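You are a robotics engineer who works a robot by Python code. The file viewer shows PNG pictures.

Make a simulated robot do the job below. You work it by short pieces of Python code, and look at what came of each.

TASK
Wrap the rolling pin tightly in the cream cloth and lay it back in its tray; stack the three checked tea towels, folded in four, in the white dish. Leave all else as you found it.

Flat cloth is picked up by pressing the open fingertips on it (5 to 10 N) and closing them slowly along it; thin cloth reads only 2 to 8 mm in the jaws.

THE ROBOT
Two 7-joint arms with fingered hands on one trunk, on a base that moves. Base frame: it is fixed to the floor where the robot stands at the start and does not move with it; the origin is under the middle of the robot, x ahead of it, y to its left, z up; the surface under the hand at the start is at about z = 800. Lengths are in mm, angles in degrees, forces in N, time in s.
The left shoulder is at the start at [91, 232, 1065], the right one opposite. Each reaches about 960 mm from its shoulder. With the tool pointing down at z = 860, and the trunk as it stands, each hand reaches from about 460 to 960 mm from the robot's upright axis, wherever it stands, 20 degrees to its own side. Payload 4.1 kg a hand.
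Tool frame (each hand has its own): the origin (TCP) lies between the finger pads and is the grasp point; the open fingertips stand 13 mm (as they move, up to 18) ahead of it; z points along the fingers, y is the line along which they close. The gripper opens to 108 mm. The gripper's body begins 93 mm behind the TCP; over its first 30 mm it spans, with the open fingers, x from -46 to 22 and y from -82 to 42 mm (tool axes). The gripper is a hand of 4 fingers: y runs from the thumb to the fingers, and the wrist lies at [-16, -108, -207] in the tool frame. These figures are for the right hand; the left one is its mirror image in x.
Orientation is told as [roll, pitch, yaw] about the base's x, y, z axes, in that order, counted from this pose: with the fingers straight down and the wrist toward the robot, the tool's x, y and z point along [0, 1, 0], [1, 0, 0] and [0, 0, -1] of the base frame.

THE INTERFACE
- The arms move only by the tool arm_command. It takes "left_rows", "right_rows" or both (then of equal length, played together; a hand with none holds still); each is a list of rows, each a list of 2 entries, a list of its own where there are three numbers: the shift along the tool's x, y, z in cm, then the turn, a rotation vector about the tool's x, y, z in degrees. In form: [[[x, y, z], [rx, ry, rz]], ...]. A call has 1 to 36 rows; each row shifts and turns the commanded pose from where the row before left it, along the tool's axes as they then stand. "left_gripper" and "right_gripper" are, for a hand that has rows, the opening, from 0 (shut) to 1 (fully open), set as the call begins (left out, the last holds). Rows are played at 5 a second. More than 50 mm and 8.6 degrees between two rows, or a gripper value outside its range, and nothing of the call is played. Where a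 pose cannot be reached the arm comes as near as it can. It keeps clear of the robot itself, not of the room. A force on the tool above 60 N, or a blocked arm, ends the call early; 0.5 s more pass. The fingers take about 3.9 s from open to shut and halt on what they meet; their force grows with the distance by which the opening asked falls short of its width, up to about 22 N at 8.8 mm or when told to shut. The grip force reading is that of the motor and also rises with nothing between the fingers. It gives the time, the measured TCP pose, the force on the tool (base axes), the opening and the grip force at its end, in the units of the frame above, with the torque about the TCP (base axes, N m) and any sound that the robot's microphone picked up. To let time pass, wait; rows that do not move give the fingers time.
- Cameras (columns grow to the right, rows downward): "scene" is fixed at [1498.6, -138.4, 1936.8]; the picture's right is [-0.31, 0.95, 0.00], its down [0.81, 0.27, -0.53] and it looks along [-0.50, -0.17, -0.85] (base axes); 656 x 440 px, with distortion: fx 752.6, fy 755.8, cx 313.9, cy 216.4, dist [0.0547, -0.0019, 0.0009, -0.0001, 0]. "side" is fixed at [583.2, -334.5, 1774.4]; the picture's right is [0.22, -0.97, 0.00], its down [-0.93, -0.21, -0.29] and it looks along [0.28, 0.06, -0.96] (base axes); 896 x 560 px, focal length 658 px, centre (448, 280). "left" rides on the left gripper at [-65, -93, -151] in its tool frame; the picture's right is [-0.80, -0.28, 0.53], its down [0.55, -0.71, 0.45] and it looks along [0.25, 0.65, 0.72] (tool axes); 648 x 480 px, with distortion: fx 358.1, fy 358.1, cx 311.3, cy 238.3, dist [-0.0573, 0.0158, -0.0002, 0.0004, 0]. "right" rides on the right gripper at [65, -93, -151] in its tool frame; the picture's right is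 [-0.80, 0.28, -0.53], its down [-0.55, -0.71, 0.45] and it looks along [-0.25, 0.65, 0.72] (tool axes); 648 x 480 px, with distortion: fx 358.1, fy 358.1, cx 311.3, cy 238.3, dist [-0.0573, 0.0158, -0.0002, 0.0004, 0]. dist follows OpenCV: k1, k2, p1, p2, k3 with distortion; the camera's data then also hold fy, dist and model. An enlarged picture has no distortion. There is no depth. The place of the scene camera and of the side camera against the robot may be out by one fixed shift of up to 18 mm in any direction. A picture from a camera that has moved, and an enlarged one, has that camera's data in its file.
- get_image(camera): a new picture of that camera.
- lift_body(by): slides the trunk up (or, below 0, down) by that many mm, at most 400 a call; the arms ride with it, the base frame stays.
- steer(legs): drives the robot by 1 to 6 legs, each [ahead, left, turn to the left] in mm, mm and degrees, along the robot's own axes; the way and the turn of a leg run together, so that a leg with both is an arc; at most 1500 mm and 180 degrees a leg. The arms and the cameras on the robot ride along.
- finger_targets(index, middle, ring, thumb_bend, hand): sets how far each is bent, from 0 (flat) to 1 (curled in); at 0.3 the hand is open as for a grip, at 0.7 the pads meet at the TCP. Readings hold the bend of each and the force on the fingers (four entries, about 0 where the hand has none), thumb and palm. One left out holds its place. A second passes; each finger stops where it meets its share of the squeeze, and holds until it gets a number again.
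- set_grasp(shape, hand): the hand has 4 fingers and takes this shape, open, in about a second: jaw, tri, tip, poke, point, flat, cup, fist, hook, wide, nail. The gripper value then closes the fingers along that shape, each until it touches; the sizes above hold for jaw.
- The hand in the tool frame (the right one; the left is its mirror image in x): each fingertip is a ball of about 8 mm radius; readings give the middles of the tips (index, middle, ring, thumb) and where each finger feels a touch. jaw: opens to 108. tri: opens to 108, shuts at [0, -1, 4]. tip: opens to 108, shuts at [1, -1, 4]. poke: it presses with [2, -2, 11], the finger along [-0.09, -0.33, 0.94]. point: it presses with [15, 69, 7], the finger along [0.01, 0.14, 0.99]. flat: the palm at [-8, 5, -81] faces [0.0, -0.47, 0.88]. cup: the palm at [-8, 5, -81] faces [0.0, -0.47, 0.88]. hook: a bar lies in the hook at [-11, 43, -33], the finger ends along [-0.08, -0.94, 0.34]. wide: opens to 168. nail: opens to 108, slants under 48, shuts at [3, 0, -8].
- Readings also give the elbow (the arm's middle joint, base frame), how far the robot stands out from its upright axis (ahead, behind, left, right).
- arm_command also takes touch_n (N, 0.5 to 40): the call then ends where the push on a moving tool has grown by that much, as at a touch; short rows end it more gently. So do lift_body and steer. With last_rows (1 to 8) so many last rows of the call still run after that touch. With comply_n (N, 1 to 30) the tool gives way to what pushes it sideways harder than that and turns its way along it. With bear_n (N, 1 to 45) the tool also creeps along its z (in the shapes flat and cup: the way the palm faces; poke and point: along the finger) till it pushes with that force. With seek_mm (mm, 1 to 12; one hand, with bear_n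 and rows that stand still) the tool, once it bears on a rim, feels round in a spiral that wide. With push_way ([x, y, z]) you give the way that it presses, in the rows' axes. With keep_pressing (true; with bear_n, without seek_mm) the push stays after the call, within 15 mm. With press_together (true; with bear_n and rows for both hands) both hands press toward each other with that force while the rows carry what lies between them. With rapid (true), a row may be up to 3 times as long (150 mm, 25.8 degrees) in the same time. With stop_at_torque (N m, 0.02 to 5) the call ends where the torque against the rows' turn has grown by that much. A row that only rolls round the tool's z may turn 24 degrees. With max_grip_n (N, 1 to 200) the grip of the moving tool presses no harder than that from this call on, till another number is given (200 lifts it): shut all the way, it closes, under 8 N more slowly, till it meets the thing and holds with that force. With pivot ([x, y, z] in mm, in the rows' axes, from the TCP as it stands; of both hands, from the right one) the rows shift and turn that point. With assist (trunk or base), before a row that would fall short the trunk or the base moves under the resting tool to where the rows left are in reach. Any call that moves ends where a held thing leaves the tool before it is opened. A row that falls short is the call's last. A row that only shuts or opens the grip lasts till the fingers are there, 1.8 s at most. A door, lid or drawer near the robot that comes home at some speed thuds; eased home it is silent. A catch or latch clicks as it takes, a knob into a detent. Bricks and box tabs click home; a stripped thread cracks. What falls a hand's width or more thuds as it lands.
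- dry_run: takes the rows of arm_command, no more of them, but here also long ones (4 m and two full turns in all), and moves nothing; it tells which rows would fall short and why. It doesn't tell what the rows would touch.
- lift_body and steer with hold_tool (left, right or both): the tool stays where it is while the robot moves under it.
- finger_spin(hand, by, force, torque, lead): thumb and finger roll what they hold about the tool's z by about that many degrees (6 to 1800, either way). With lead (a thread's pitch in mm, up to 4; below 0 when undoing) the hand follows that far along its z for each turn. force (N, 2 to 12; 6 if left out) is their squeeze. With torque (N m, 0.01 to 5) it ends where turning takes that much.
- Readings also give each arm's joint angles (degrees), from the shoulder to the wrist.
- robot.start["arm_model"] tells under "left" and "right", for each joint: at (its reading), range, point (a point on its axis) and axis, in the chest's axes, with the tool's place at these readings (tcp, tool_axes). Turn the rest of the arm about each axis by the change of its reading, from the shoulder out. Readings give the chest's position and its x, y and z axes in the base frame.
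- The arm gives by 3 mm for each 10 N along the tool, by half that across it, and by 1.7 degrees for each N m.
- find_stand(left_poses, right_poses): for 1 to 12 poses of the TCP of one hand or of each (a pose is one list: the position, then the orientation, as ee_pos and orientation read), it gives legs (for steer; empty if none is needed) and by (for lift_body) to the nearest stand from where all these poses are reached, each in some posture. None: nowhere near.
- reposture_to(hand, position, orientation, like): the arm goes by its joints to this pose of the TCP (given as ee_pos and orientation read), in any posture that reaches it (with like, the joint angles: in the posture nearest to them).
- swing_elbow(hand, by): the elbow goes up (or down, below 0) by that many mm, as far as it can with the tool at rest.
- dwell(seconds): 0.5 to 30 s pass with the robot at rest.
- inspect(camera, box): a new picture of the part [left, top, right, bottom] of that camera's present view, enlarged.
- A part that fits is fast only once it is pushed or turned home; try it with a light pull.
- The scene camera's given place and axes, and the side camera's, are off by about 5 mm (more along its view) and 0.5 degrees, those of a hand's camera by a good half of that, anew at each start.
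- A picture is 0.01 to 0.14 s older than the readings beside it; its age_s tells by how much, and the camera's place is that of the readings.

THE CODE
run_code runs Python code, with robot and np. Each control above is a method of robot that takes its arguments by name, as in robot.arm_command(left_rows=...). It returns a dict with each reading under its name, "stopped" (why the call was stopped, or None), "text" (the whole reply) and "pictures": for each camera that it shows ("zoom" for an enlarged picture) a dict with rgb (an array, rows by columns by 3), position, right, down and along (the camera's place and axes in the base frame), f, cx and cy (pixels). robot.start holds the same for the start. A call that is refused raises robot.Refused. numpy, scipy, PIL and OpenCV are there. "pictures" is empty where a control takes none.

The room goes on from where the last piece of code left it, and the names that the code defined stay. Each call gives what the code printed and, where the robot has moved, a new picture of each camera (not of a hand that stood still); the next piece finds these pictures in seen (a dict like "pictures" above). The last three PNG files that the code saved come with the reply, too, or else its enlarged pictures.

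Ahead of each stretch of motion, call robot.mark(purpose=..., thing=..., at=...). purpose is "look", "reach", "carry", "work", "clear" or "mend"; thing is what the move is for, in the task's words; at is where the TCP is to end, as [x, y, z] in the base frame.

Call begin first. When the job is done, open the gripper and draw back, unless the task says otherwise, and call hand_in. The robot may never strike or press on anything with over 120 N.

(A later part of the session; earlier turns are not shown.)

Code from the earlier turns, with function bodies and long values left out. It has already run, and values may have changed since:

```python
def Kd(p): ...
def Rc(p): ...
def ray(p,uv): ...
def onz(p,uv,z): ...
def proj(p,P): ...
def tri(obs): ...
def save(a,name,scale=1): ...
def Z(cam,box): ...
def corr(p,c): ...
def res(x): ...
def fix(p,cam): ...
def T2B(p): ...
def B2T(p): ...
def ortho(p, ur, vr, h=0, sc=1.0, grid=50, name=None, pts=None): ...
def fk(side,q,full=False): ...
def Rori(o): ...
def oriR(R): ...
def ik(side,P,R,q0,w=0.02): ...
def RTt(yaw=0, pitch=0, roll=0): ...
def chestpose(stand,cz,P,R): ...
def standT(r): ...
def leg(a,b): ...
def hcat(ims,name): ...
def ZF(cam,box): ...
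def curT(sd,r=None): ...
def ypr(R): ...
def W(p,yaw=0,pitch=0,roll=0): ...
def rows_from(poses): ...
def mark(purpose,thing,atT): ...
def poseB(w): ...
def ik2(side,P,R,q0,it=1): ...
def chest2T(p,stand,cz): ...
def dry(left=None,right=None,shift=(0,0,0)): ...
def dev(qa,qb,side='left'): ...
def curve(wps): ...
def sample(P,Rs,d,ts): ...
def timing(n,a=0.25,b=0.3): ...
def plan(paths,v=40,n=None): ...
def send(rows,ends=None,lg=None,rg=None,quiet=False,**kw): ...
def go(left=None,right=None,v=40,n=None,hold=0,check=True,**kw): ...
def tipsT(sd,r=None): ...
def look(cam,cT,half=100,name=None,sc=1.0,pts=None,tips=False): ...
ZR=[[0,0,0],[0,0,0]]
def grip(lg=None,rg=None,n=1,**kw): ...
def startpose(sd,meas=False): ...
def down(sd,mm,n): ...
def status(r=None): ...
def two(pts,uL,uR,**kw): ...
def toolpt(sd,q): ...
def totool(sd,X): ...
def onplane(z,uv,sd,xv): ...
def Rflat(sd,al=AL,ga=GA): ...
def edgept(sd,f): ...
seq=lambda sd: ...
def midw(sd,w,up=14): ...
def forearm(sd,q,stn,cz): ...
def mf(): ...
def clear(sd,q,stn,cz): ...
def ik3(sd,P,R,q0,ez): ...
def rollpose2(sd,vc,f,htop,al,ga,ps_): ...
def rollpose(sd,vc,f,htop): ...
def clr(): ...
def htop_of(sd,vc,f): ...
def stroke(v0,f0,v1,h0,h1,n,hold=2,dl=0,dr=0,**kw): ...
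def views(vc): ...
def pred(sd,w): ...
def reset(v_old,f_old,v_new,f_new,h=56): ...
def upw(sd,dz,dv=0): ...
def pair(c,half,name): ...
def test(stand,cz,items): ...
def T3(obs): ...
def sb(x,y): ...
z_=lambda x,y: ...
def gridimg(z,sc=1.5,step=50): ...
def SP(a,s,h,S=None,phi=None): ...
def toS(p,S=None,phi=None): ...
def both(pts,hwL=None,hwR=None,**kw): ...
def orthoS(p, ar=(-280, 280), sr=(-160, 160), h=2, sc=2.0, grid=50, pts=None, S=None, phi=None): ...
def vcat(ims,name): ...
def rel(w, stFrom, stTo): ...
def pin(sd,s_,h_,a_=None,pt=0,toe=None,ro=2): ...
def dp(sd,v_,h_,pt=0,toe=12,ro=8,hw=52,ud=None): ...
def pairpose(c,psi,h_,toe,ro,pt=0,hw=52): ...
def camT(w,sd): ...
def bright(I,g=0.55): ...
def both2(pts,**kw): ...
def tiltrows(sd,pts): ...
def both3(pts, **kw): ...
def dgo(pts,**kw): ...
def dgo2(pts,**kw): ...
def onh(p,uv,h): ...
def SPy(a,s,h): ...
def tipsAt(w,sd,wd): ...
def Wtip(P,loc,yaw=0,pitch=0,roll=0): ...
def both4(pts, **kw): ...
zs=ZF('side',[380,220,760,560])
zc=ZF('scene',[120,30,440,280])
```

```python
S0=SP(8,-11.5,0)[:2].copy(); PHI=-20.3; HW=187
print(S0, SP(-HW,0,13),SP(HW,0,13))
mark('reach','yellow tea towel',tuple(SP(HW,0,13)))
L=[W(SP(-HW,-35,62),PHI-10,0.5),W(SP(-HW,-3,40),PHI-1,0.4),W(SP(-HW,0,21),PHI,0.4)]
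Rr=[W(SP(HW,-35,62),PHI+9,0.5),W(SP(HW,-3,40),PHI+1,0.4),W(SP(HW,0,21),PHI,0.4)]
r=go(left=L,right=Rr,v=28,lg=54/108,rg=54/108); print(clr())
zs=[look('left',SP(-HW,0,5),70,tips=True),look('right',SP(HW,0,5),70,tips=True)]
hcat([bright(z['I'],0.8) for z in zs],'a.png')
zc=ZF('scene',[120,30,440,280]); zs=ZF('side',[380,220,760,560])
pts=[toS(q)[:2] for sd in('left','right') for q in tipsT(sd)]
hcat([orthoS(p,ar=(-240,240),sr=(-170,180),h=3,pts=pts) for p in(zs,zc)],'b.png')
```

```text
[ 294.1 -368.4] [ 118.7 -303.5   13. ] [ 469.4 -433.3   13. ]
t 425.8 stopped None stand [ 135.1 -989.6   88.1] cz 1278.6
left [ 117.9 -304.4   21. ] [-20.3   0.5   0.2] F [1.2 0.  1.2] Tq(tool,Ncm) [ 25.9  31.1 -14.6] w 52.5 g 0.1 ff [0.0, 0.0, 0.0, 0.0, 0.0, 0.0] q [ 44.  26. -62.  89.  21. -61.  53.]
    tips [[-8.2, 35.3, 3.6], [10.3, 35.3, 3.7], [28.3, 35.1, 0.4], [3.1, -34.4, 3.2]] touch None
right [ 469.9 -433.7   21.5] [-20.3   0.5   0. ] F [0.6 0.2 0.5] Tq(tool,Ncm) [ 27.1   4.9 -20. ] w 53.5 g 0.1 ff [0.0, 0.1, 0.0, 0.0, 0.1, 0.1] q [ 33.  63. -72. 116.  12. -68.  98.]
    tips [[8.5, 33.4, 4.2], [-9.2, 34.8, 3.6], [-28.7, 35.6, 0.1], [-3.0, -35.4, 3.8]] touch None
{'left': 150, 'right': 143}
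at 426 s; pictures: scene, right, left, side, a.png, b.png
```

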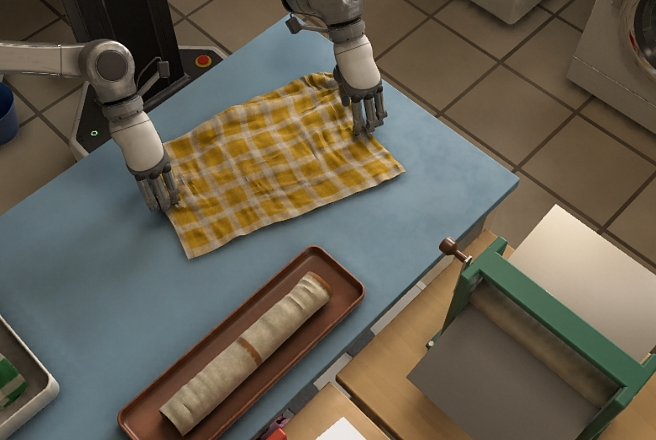

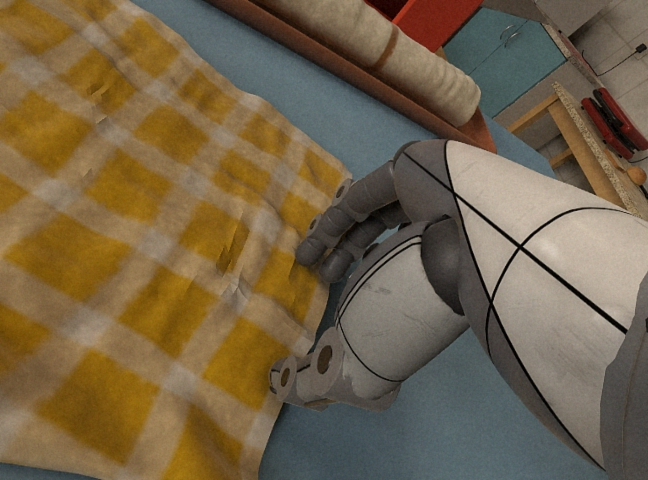

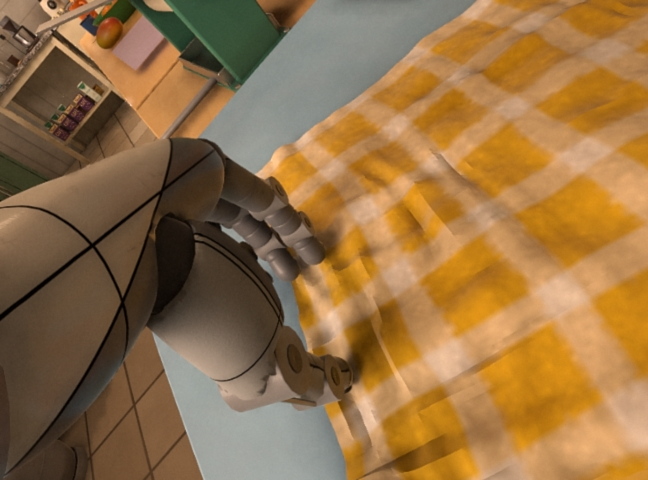

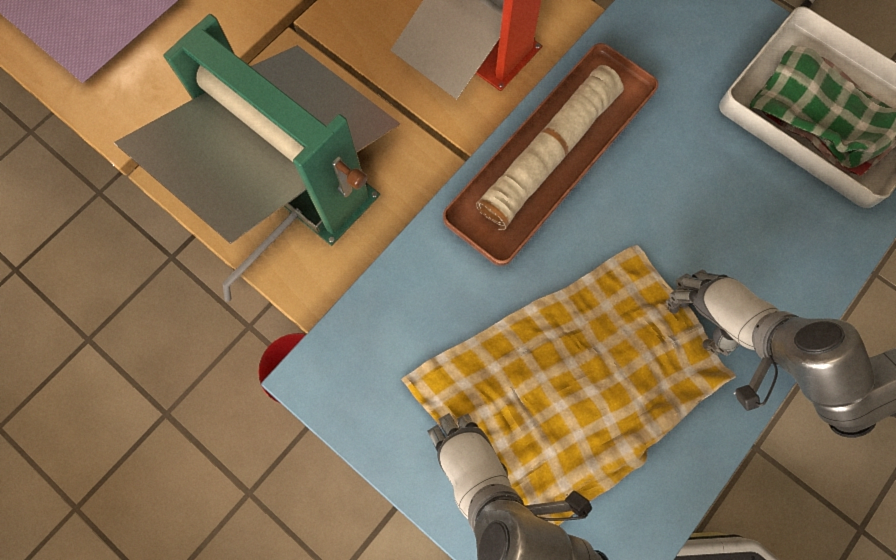

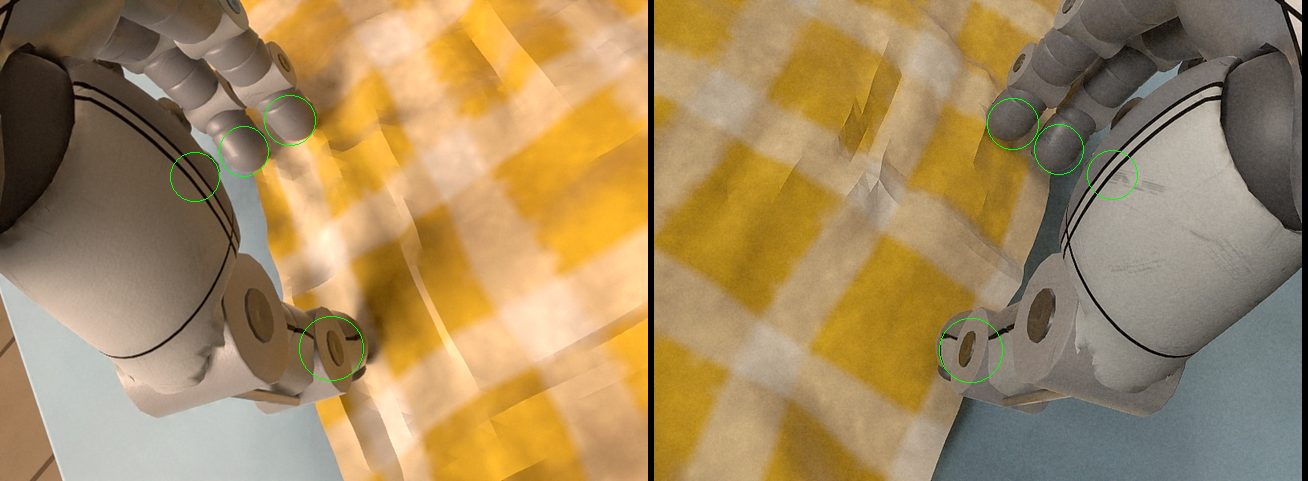

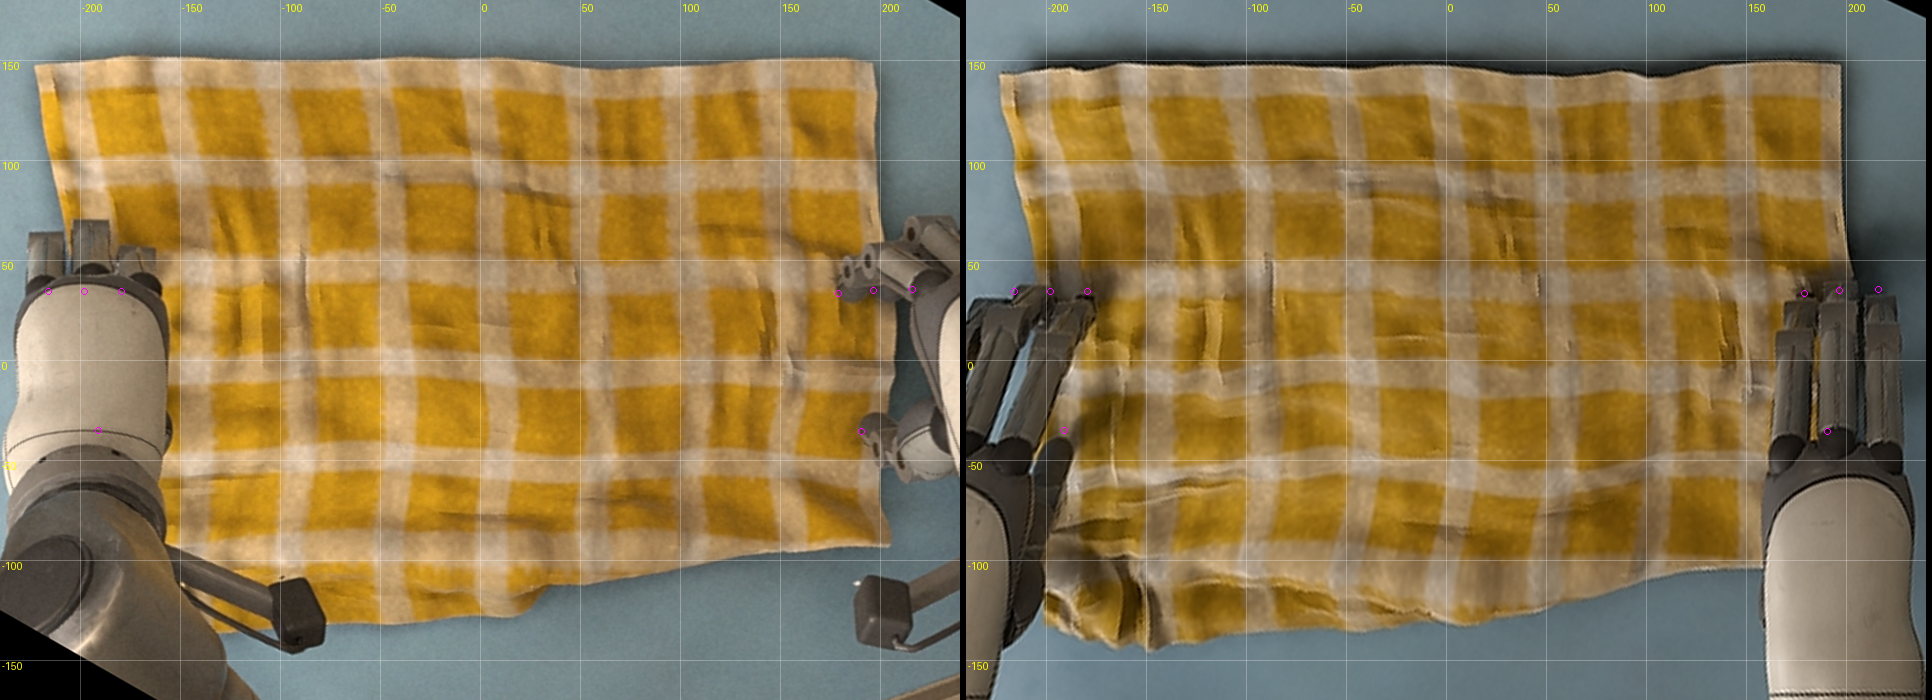

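```python
HW=183
r=go(left=[W(SP(-HW+1,1,12),PHI,0.3)],right=[W(SP(HW,0.5,12),PHI,0.3)],n=3)
r=send({'left':[ZR]*5,'right':[ZR]*5},bear_n=9.5)
zs=[look('left',SP(-HW,0,5),60),look('right',SP(HW,0,5),60)]
hcat([bright(z['I'],0.8) for z in zs],'a.png')
```

```text
t 426.9 stopped None stand [ 135.2 -989.6   88.1] cz 1278.6
left [ 124.4 -303.9   12.6] [-20.4   0.3  -0.2] F [0.1 1.2 3.2] Tq(tool,Ncm) [36.7 17.8 -6. ] w 52.5 g 0.0 ff [0.1, 0.0, 0.0, 0.1, 0.1, 0.0] q [ 44.  25. -62.  87.  21. -60.  53.]
    tips [[-8.2, 35.3, 3.6], [10.3, 35.3, 3.7], [28.3, 35.1, 0.4], [3.1, -34.4, 3.2]] touch None
right [ 465.7 -431.4   12.4] [-20.3   0.3  -0. ] F [1.4 0.8 2. ] Tq(tool,Ncm) [ 16.7  13.  -23.9] w 53.5 g 0.0 ff [0.1, 0.0, 0.0, 0.1, 0.1, 0.0] q [ 33.  62. -72. 114.  12. -68.  98.]
    tips [[8.5, 33.4, 4.2], [-9.2, 34.8, 3.6], [-28.7, 35.6, 0.1], [-3.0, -35.4, 3.8]] touch None
t 428.4 stopped None stand [ 135.2 -989.6   88.1] cz 1278.7
left [ 124.6 -303.6   12.5] [-20.3   0.5  -0.1] F [-0.8  1.1 11.1] Tq(tool,Ncm) [ 40.5  27.  -16.8] w 54.0 g 0.1 ff [0.0, 0.0, 0.0, 0.1, 0.1, 0.0] q [ 44.  25. -62.  86.  20. -60.  53.]
    tips [[-7.5, 34.3, 3.9], [8.9, 34.1, 4.3], [28.3, 35.1, 0.4], [3.1, -34.4, 3.2]] touch None
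right [ 465.9 -430.9   12. ] [-20.2   0.4  -0.1] F [ 3.1  0.5 12. ] Tq(tool,Ncm) [ 41.9   6.6 -28. ] w 54.5 g 0.1 ff [0.1, 0.0, 0.1, 0.0, 0.0, 0.0] q [ 33.  61. -72. 114.  12. -68.  98.]
    tips [[8.4, 34.4, 3.9], [-9.4, 33.5, 3.0], [-28.7, 35.6, 0.1], [-3.0, -35.4, 3.8]] touch None
at 428 s; pictures: scene, right, left, side, a.png
```

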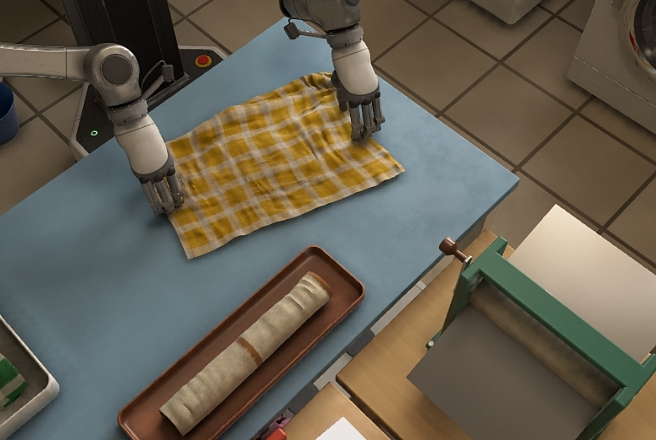

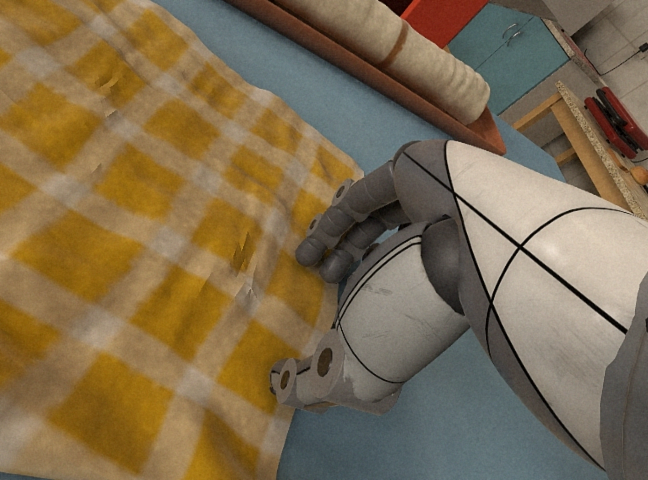

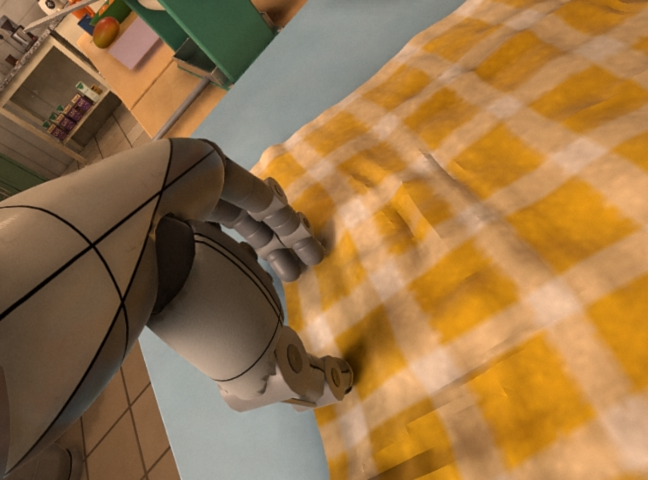

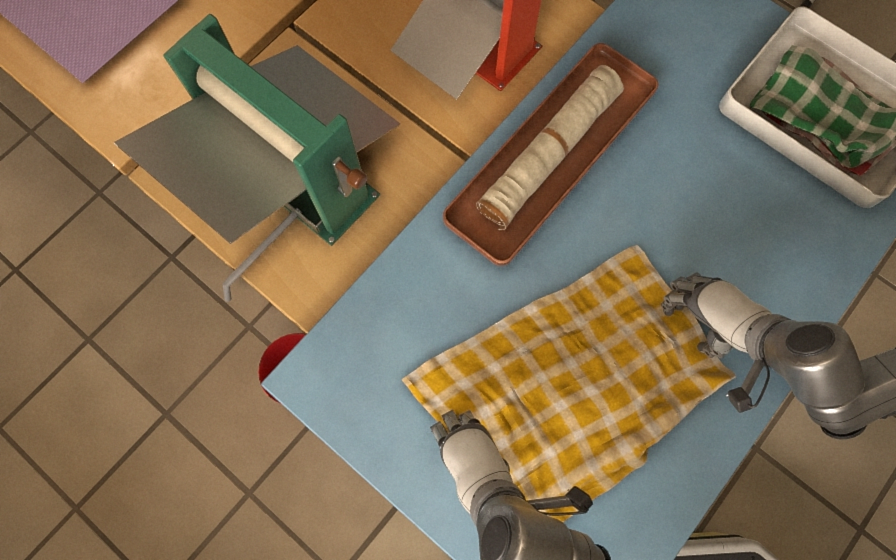

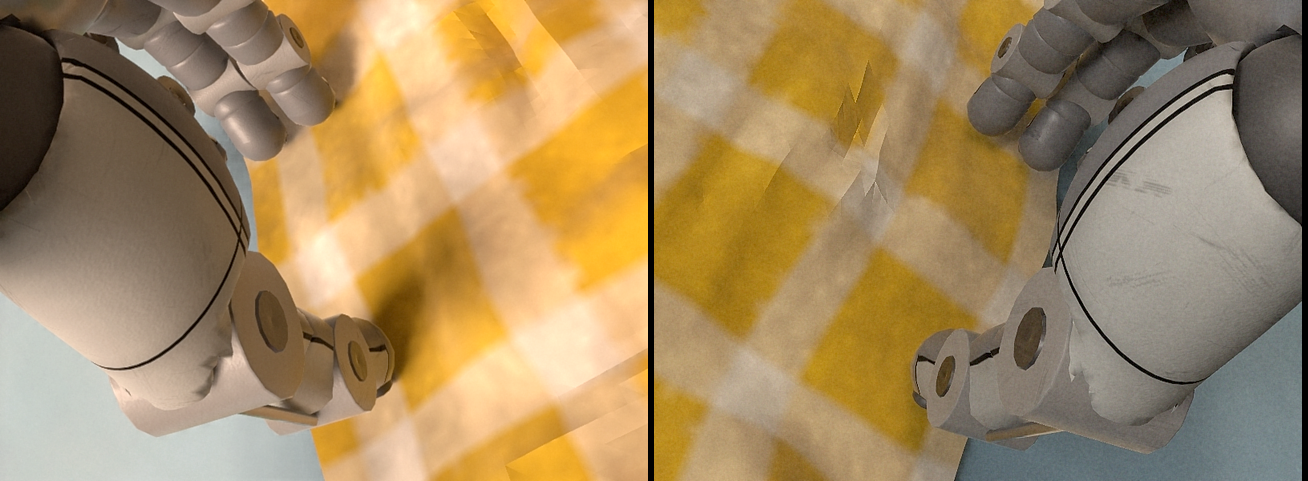

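```python
ramp=[0.5,0.6,0.9,1.2,1.5,1.8,2.1,2.2]
r=send({'left':tiltrows('left',ramp),'right':tiltrows('right',ramp)},lg=0.15,rg=0.15,bear_n=10)
zs=[look('left',SP(-HW,0,5),60),look('right',SP(HW,0,5),60)]
hcat([bright(z['I'],0.8) for z in zs],'a.png')
zc=ZF('scene',[120,30,440,280]); zs=ZF('side',[380,220,760,560])
hcat([orthoS(p,ar=(-240,240),sr=(-170,180),h=3) for p in(zs,zc)],'b.png')
```

```text
t 430.5 stopped None stand [ 135.2 -989.6   88.1] cz 1278.8
left [ 125.  -303.8   10.9] [-20.2   2.1  -0.3] F [ 0.5  2.1 10.4] Tq(tool,Ncm) [ 23.5   7.4 -11.9] w 13.5 g 2.0 ff [0.0, 0.0, 0.0, 0.1, 0.0, 0.0] q [ 42.  25. -62.  86.  18. -59.  54.]
    tips [[-7.5, 9.4, 2.4], [10.5, 11.1, 3.7], [28.7, 8.4, 0.6], [-1.0, -8.1, 1.5]] touch None
right [ 465.4 -430.6   10.5] [-20.2   2.1  -0.2] F [ 0.5 -0.3 12.7] Tq(tool,Ncm) [ 7.6 -5.2  0.8] w 10.5 g 2.3 ff [0.0, 0.1, 0.0, 0.1, 0.1, 0.0] q [ 32.  61. -72. 114.   9. -68.  99.]
    tips [[7.6, 6.8, 3.2], [-10.2, 9.0, 3.1], [-27.1, 6.9, -0.3], [0.7, -7.2, 1.0]] touch None
at 431 s; pictures: scene, right, left, side, a.png, b.png
```

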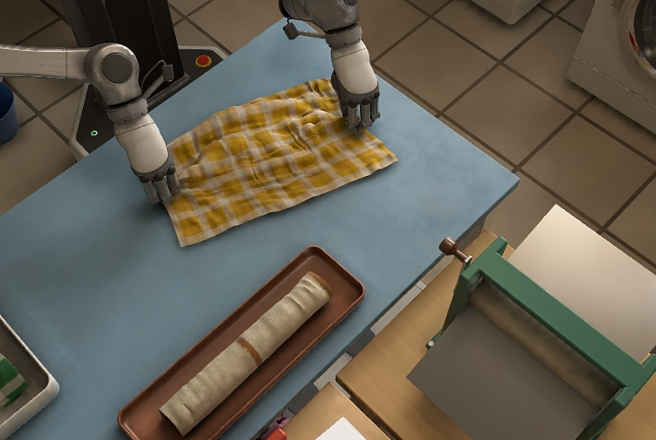

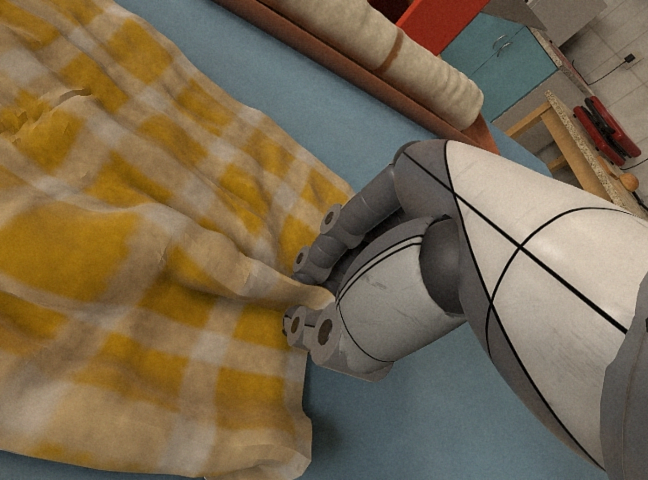

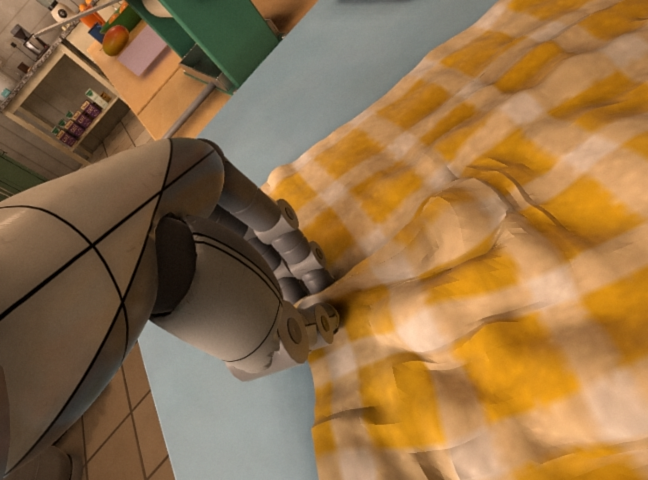

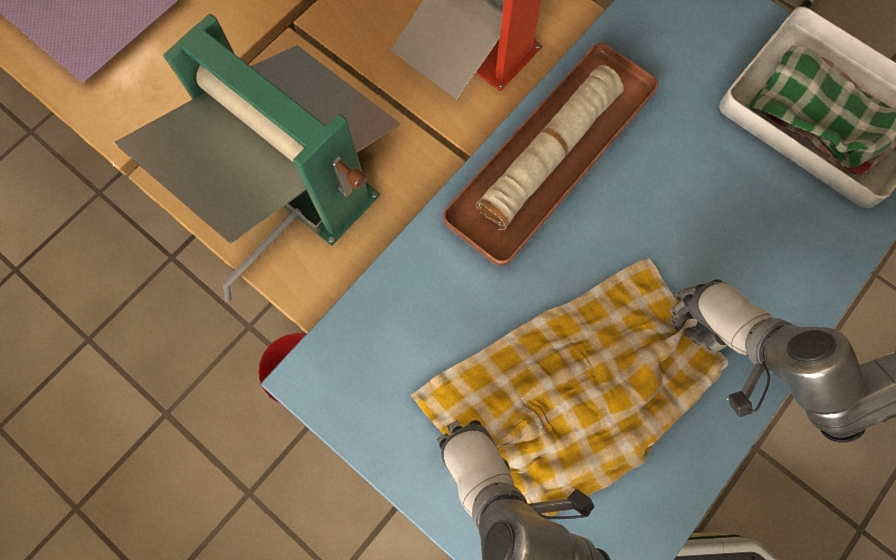

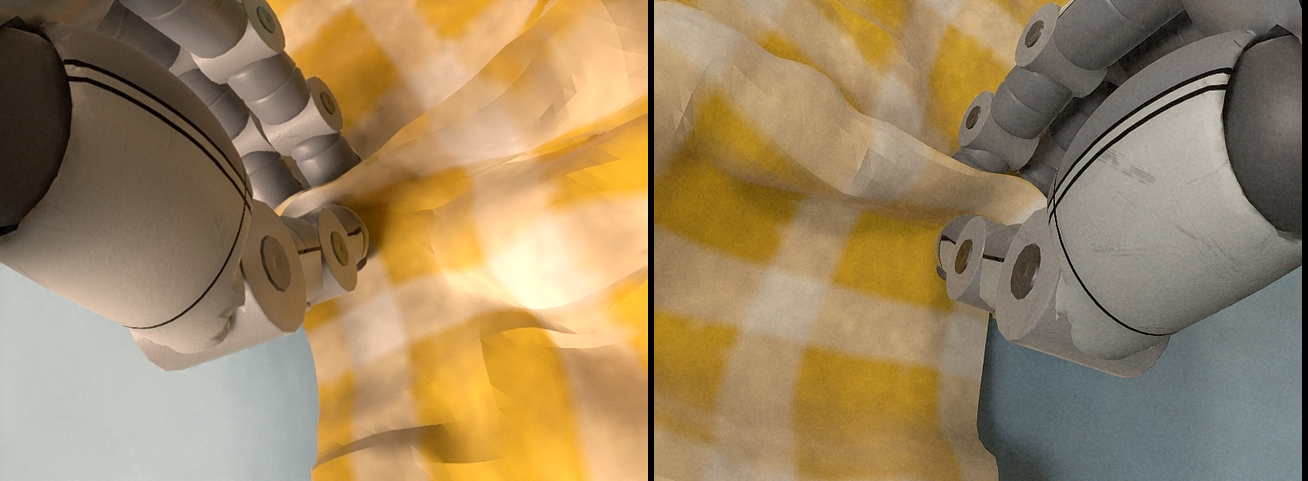

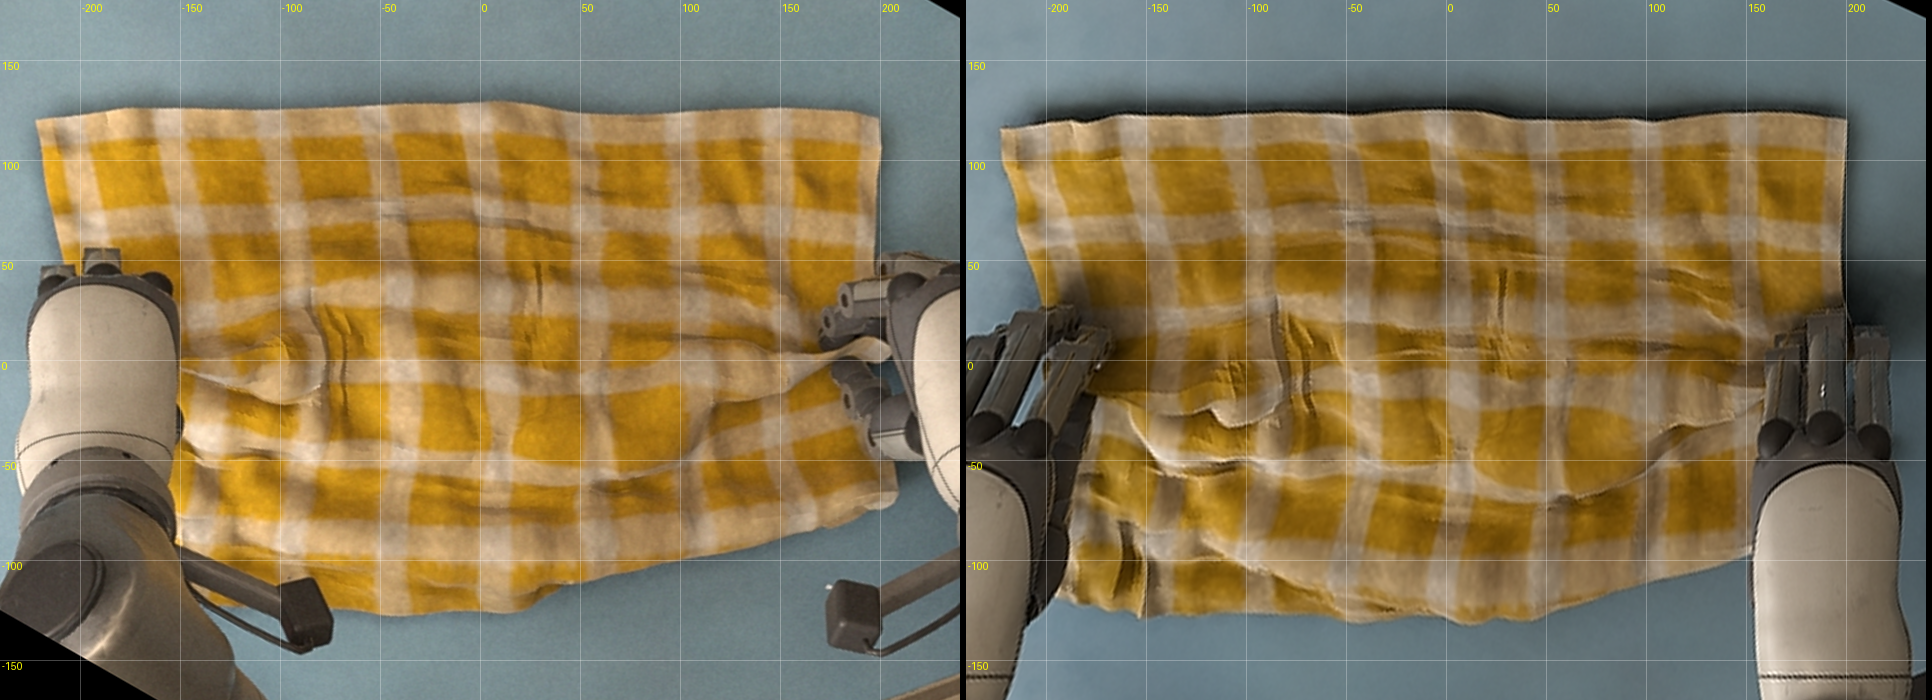

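```python
r=send({'left':[ZR]*4,'right':[ZR]*4},lg=0,rg=0,bear_n=9,max_grip_n=15,quiet=True)
mark('work','yellow tea towel',tuple(SP(HW,0,26)))
r=both3([(6,45,2,0,1),(32,92,3,0,2),(68,135,5,0,3),(100,180,7,0,3)],v=20)
zc=ZF('scene',[130,20,480,300]); zs=ZF('side',[330,200,730,520])
hcat([bright(gridimg(zc,1.2),0.8),gridimg(zs,0.9)],'b.png')
```

```text
t 435.5 stopped None stand [ 135.2 -989.6   88.1] cz 1278.9
left [ 153.8 -210.   175.3] [-20.1   6.7   0.1] F [ 0.2 -1.6 -0.4] Tq(tool,Ncm) [-20.7  17.6   1. ] w 3.5 g 14.7 ff [0.0, 0.0, 0.0, 0.1, 0.1, 0.0] q [ 58.  24. -56.  83.  29. -65.  49.]
    tips [[-9.2, 8.1, 3.4], [10.1, 8.7, 3.6], [27.3, 2.6, 0.2], [-2.1, -6.0, 1.8]] touch None
right [ 504.  -338.1  175.3] [-20.5   6.8   0.2] F [ 0.2 -0.2 -0.6] Tq(tool,Ncm) [  8.7 -13.2   6.5] w 1.2 g 14.8 ff [0.1, 0.1, 0.1, 0.0, 0.0, 0.0] q [ 47.  69. -64. 116.  26. -71.  89.]
    tips [[6.8, 5.7, 3.9], [-11.1, 5.1, 4.4], [-26.9, 0.7, -0.2], [0.5, -6.7, 1.5]] touch None
at 436 s; pictures: scene, right, left, side, b.png
```

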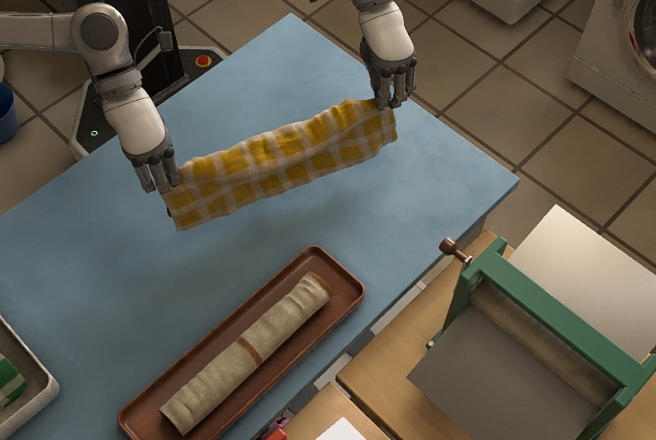

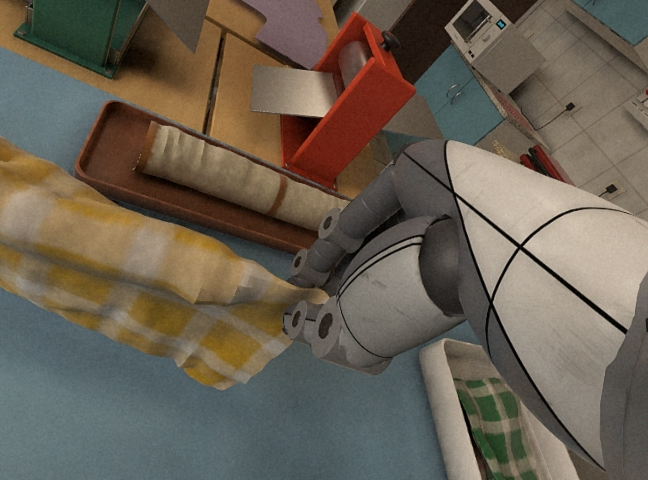

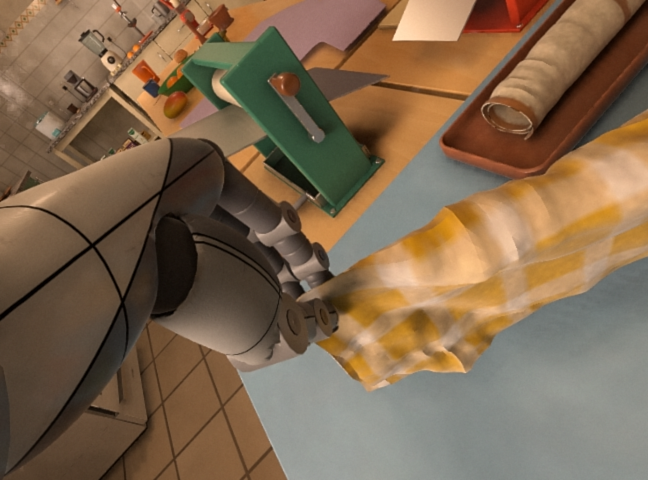

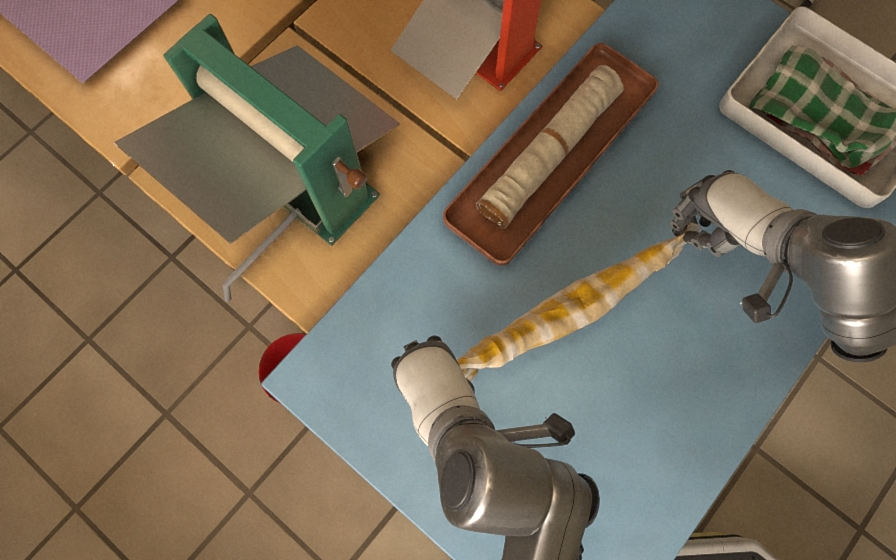

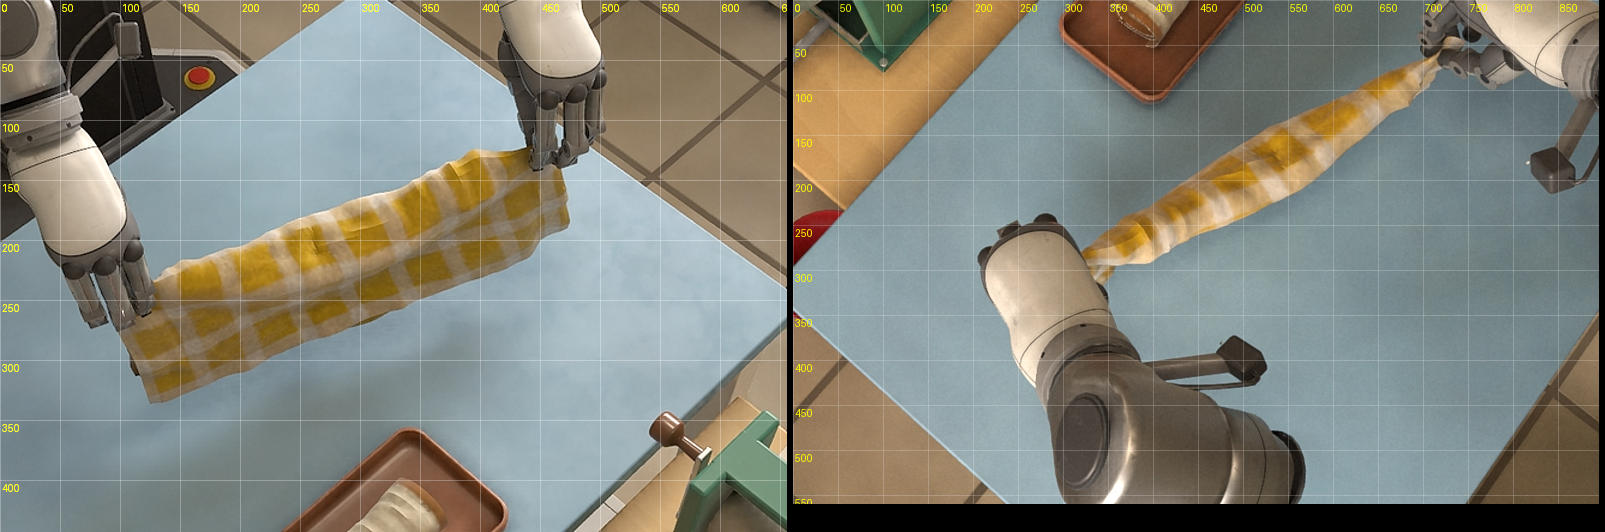

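```python
zl=ZF('left',[300,270,540,420]); zr=ZF('right',[100,260,330,420]); zc=ZF('scene',[140,160,260,250]); zc2=ZF('scene',[330,80,420,170])
hcat([bright(gridimg(zl,1),0.85),bright(gridimg(zr,1),0.65)],'a.png'); hcat([bright(gridimg(zc,1),0.6),bright(gridimg(zc2,1),0.6)],'b.png')
```

```text
at 437 s; pictures: a.png, b.png
```

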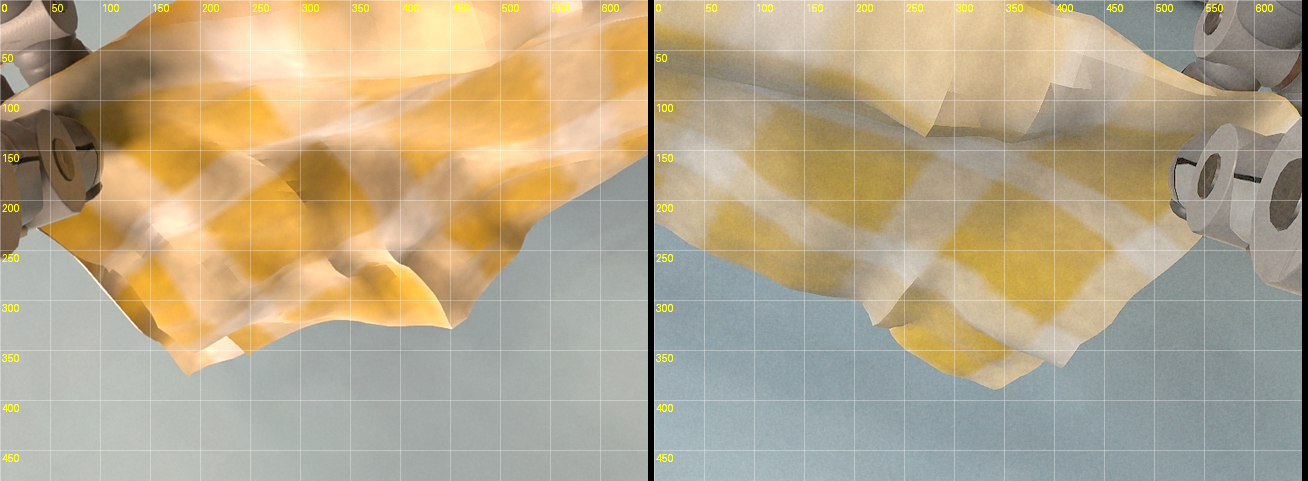

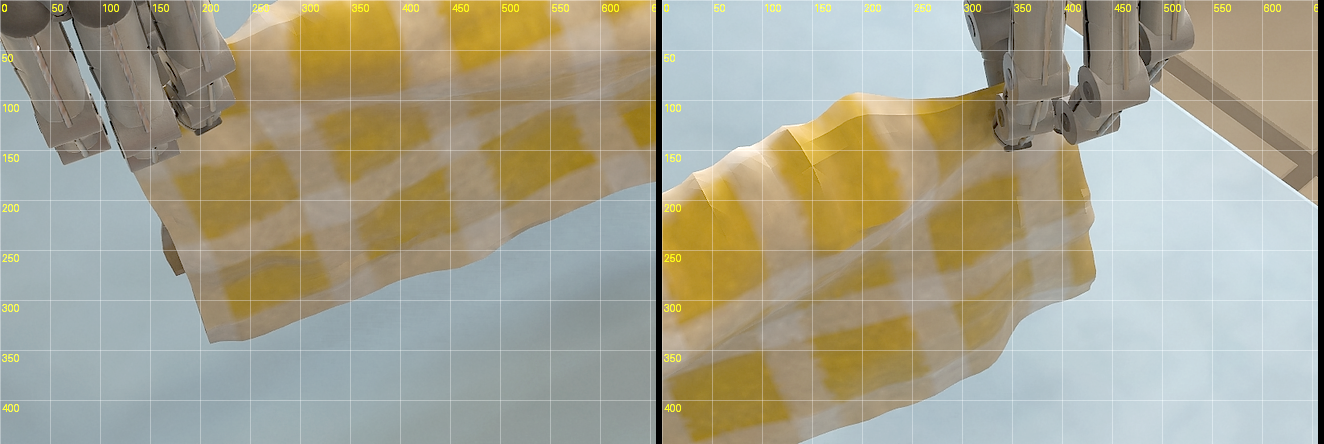

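```python
for nm,o in[('far right corner?',[(zr,(343,388)),(zc,(210,343))]),('near right?',[(zr,(343,388)),(zc,(176,275))]),('near right bend',[(zr,(408,367)),(zc,(163,235))]),('near right bend b',[(zr,(408,367)),(zc,(176,275))]),('far left',[(zl,(188,375)),(zc2,(428,290))]),('near left a',[(zl,(245,352)),(zc2,(428,290))])]:
    X,e=T3(o); print(nm,toS(X),e)
X=T3([(zr,(343,388)),(zc,(210,343))])[0]
print(proj(zr,T2B(SP(200,100,50))),proj(zr,T2B(SP(200,85,50))),proj(zr,T2B(SP(200,85,90))))
```

```text
far right corner? [199.1  99.   27.7] [1.9, 1.9]
near right? [196.9  87.7  54.4] [3.5, 3.5]
near right bend [199.5  88.6  82.8] [0.8, 0.8]
near right bend b [202.1  95.2  68.8] [1.4, 1.4]
far left [-221.3   99.    46.8] [0.4, 0.4]
near left a [-211.8   99.7   46.5] [9.3, 9.3]
[374.3 361.3] [352.5 415.5] [419.9 377. ]
at 437 s; pictures: none, as the robot has not moved
```

```python
r=both3([(99,150,8,0,3),(73,126,8,0,3),(28,90,7,0,3),(-15,48,5,0,3),(-30,27,3,0,3)],v=18)
zc=ZF('scene',[120,30,440,280]); zs=ZF('side',[380,220,760,560])
hcat([orthoS(p,ar=(-240,240),sr=(-110,150),h=3) for p in(zs,zc)],'b.png')
```

```text
t 440.4 stopped None stand [ 135.2 -989.6   88.1] cz 1278.4
left [ 109.2 -331.3   26.7] [-20.4   3.6   0.1] F [0.3 0.7 0.2] Tq(tool,Ncm) [ 15.8  27.2 -24.3] w 3.8 g 15.2 ff [0.1, 0.0, 0.0, 0.0, 0.1, 0.1] q [ 39.  29. -62.  96.  15. -62.  56.]
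    tips [[-9.2, 8.1, 3.4], [10.1, 8.7, 3.6], [27.3, 2.6, 0.2], [-2.1, -6.0, 1.8]] touch None
right [ 458.9 -462.4   27. ] [-20.5   3.   -0.1] F [0.5 0.6 0.5] Tq(tool,Ncm) [ 27.7  23.9 -16.8] w 1.2 g 15.4 ff [0.1, 0.1, 0.0, 0.0, 0.0, 0.0] q [ 30.  63. -72. 121.   6. -73. 101.]
    tips [[6.8, 5.7, 3.9], [-11.1, 5.1, 4.4], [-26.9, 0.7, -0.2], [0.5, -6.7, 1.5]] touch None
at 440 s; pictures: scene, right, left, side, b.png
```

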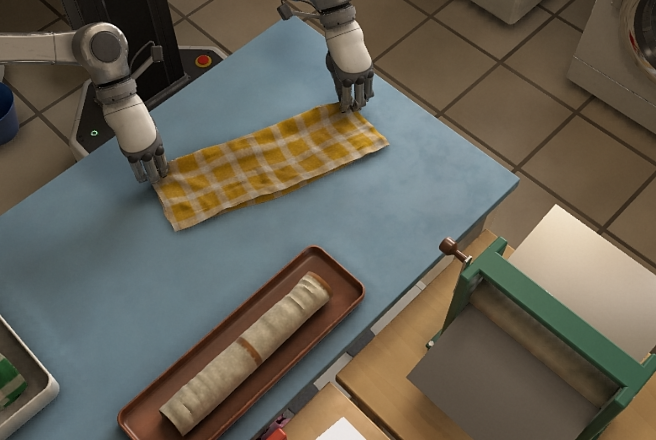

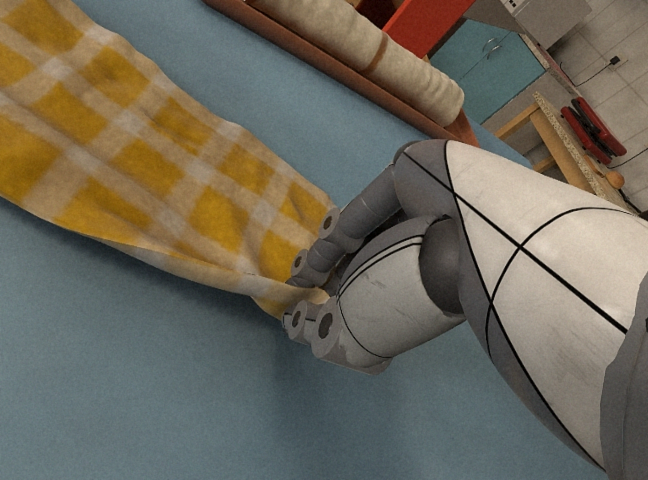

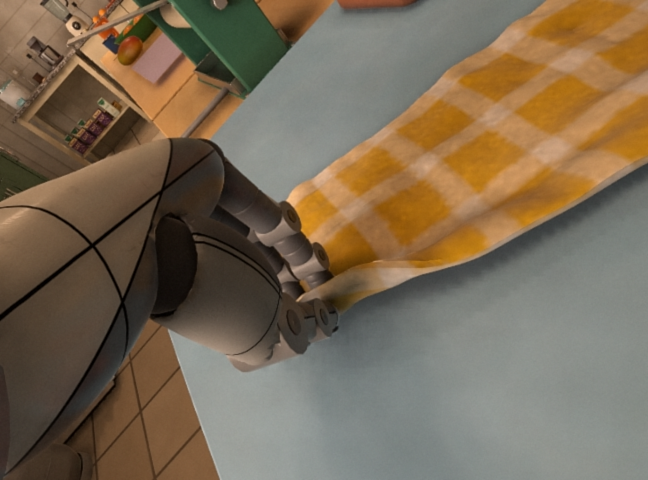

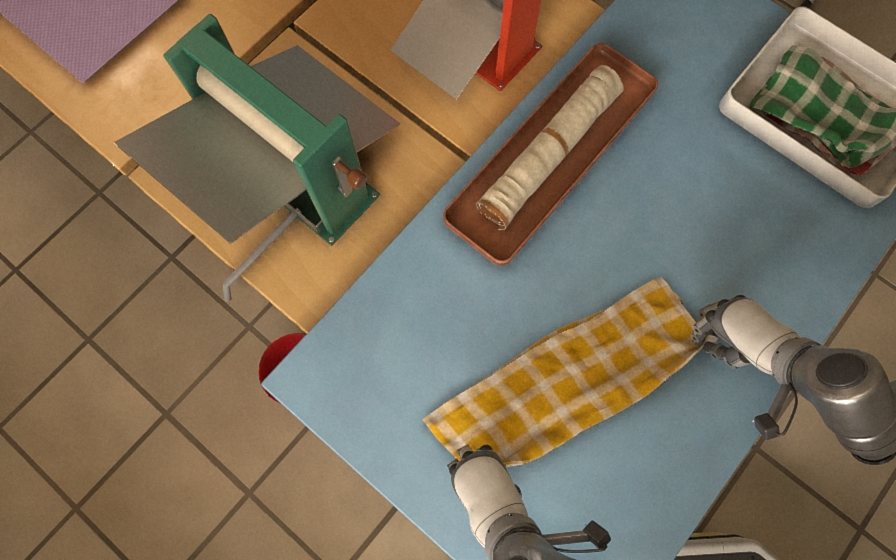

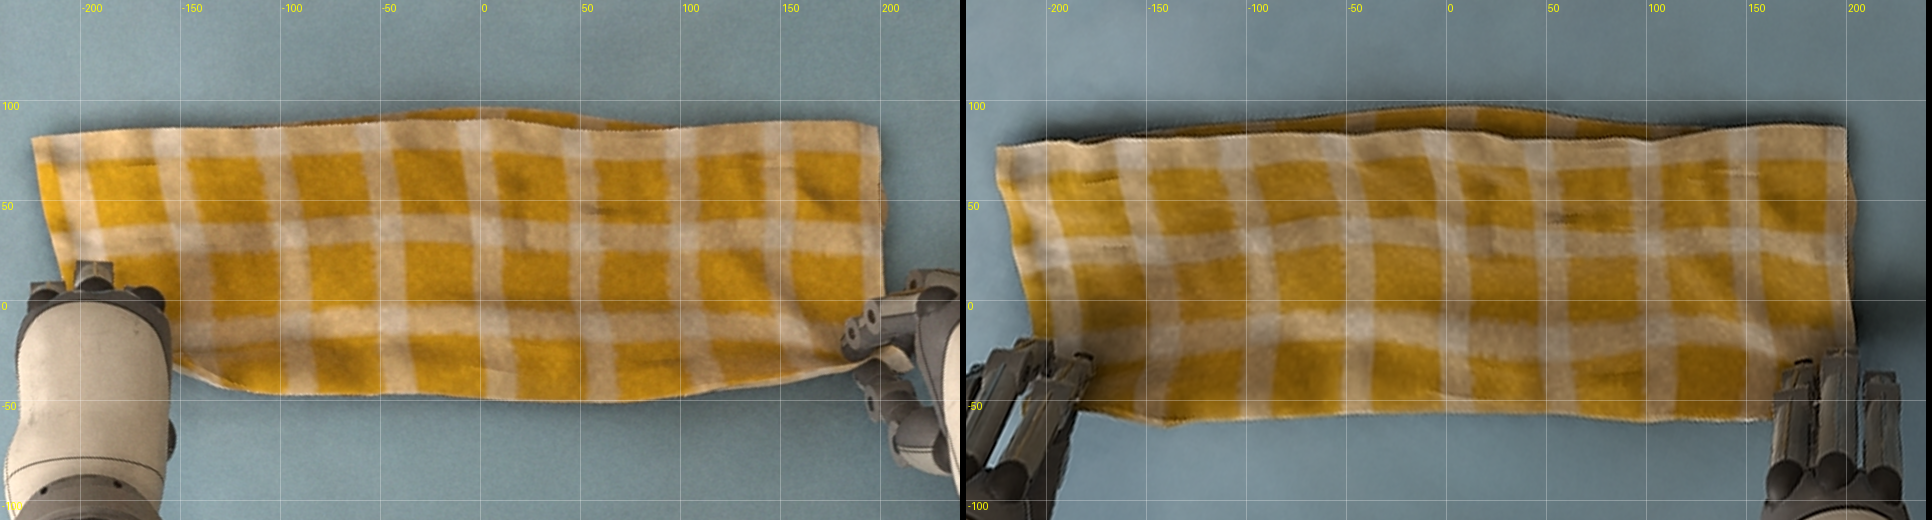

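```python
mark('clear','yellow tea towel',tuple(SP(HW,-45,70)))
r=both3([(-36,25,2,0,3),(-47,28,1,0,3)],n=5,lg=0.36,rg=0.36,max_grip_n=200,quiet=True)
r=both3([(-50,42,1,0,3),(-48,70,0,0,2)],n=3)
zc=ZF('scene',[120,30,440,280]); zs=ZF('side',[380,220,760,560])
hcat([orthoS(p,ar=(-240,240),sr=(-110,150),h=3) for p in(zs,zc)],'b.png')
```

```text
t 442.8 stopped None stand [ 135.2 -989.6   88.1] cz 1278.3
left [ 102.9 -348.9   69.5] [-20.3  -0.2   0.3] F [ 0.7 -0.2 -1.3] Tq(tool,Ncm) [-1.  14.2  7.9] w 40.0 g 0.1 ff [0.0, 0.0, 0.0, 0.0, 0.0, 0.0] q [ 41.  31. -60. 104.  21. -72.  55.]
    tips [[-8.8, 27.1, 4.3], [10.6, 26.6, 3.9], [27.7, 27.4, -0.2], [2.5, -28.4, 3.4]] touch None
right [ 451.6 -477.4   69.1] [-20.5  -0.2   0. ] F [ 0.2  0.1 -0.8] Tq(tool,Ncm) [ 6.5  4.8 20. ] w 38.0 g 0.0 ff [0.0, 0.1, 0.0, 0.0, 0.0, 0.0] q [ 32.  67. -70. 129.  13. -78. 100.]
    tips [[8.6, 26.9, 3.8], [-10.3, 27.6, 4.4], [-27.3, 28.6, -0.5], [-1.7, -27.5, 3.2]] touch None
at 443 s; pictures: scene, right, left, side, b.png
```

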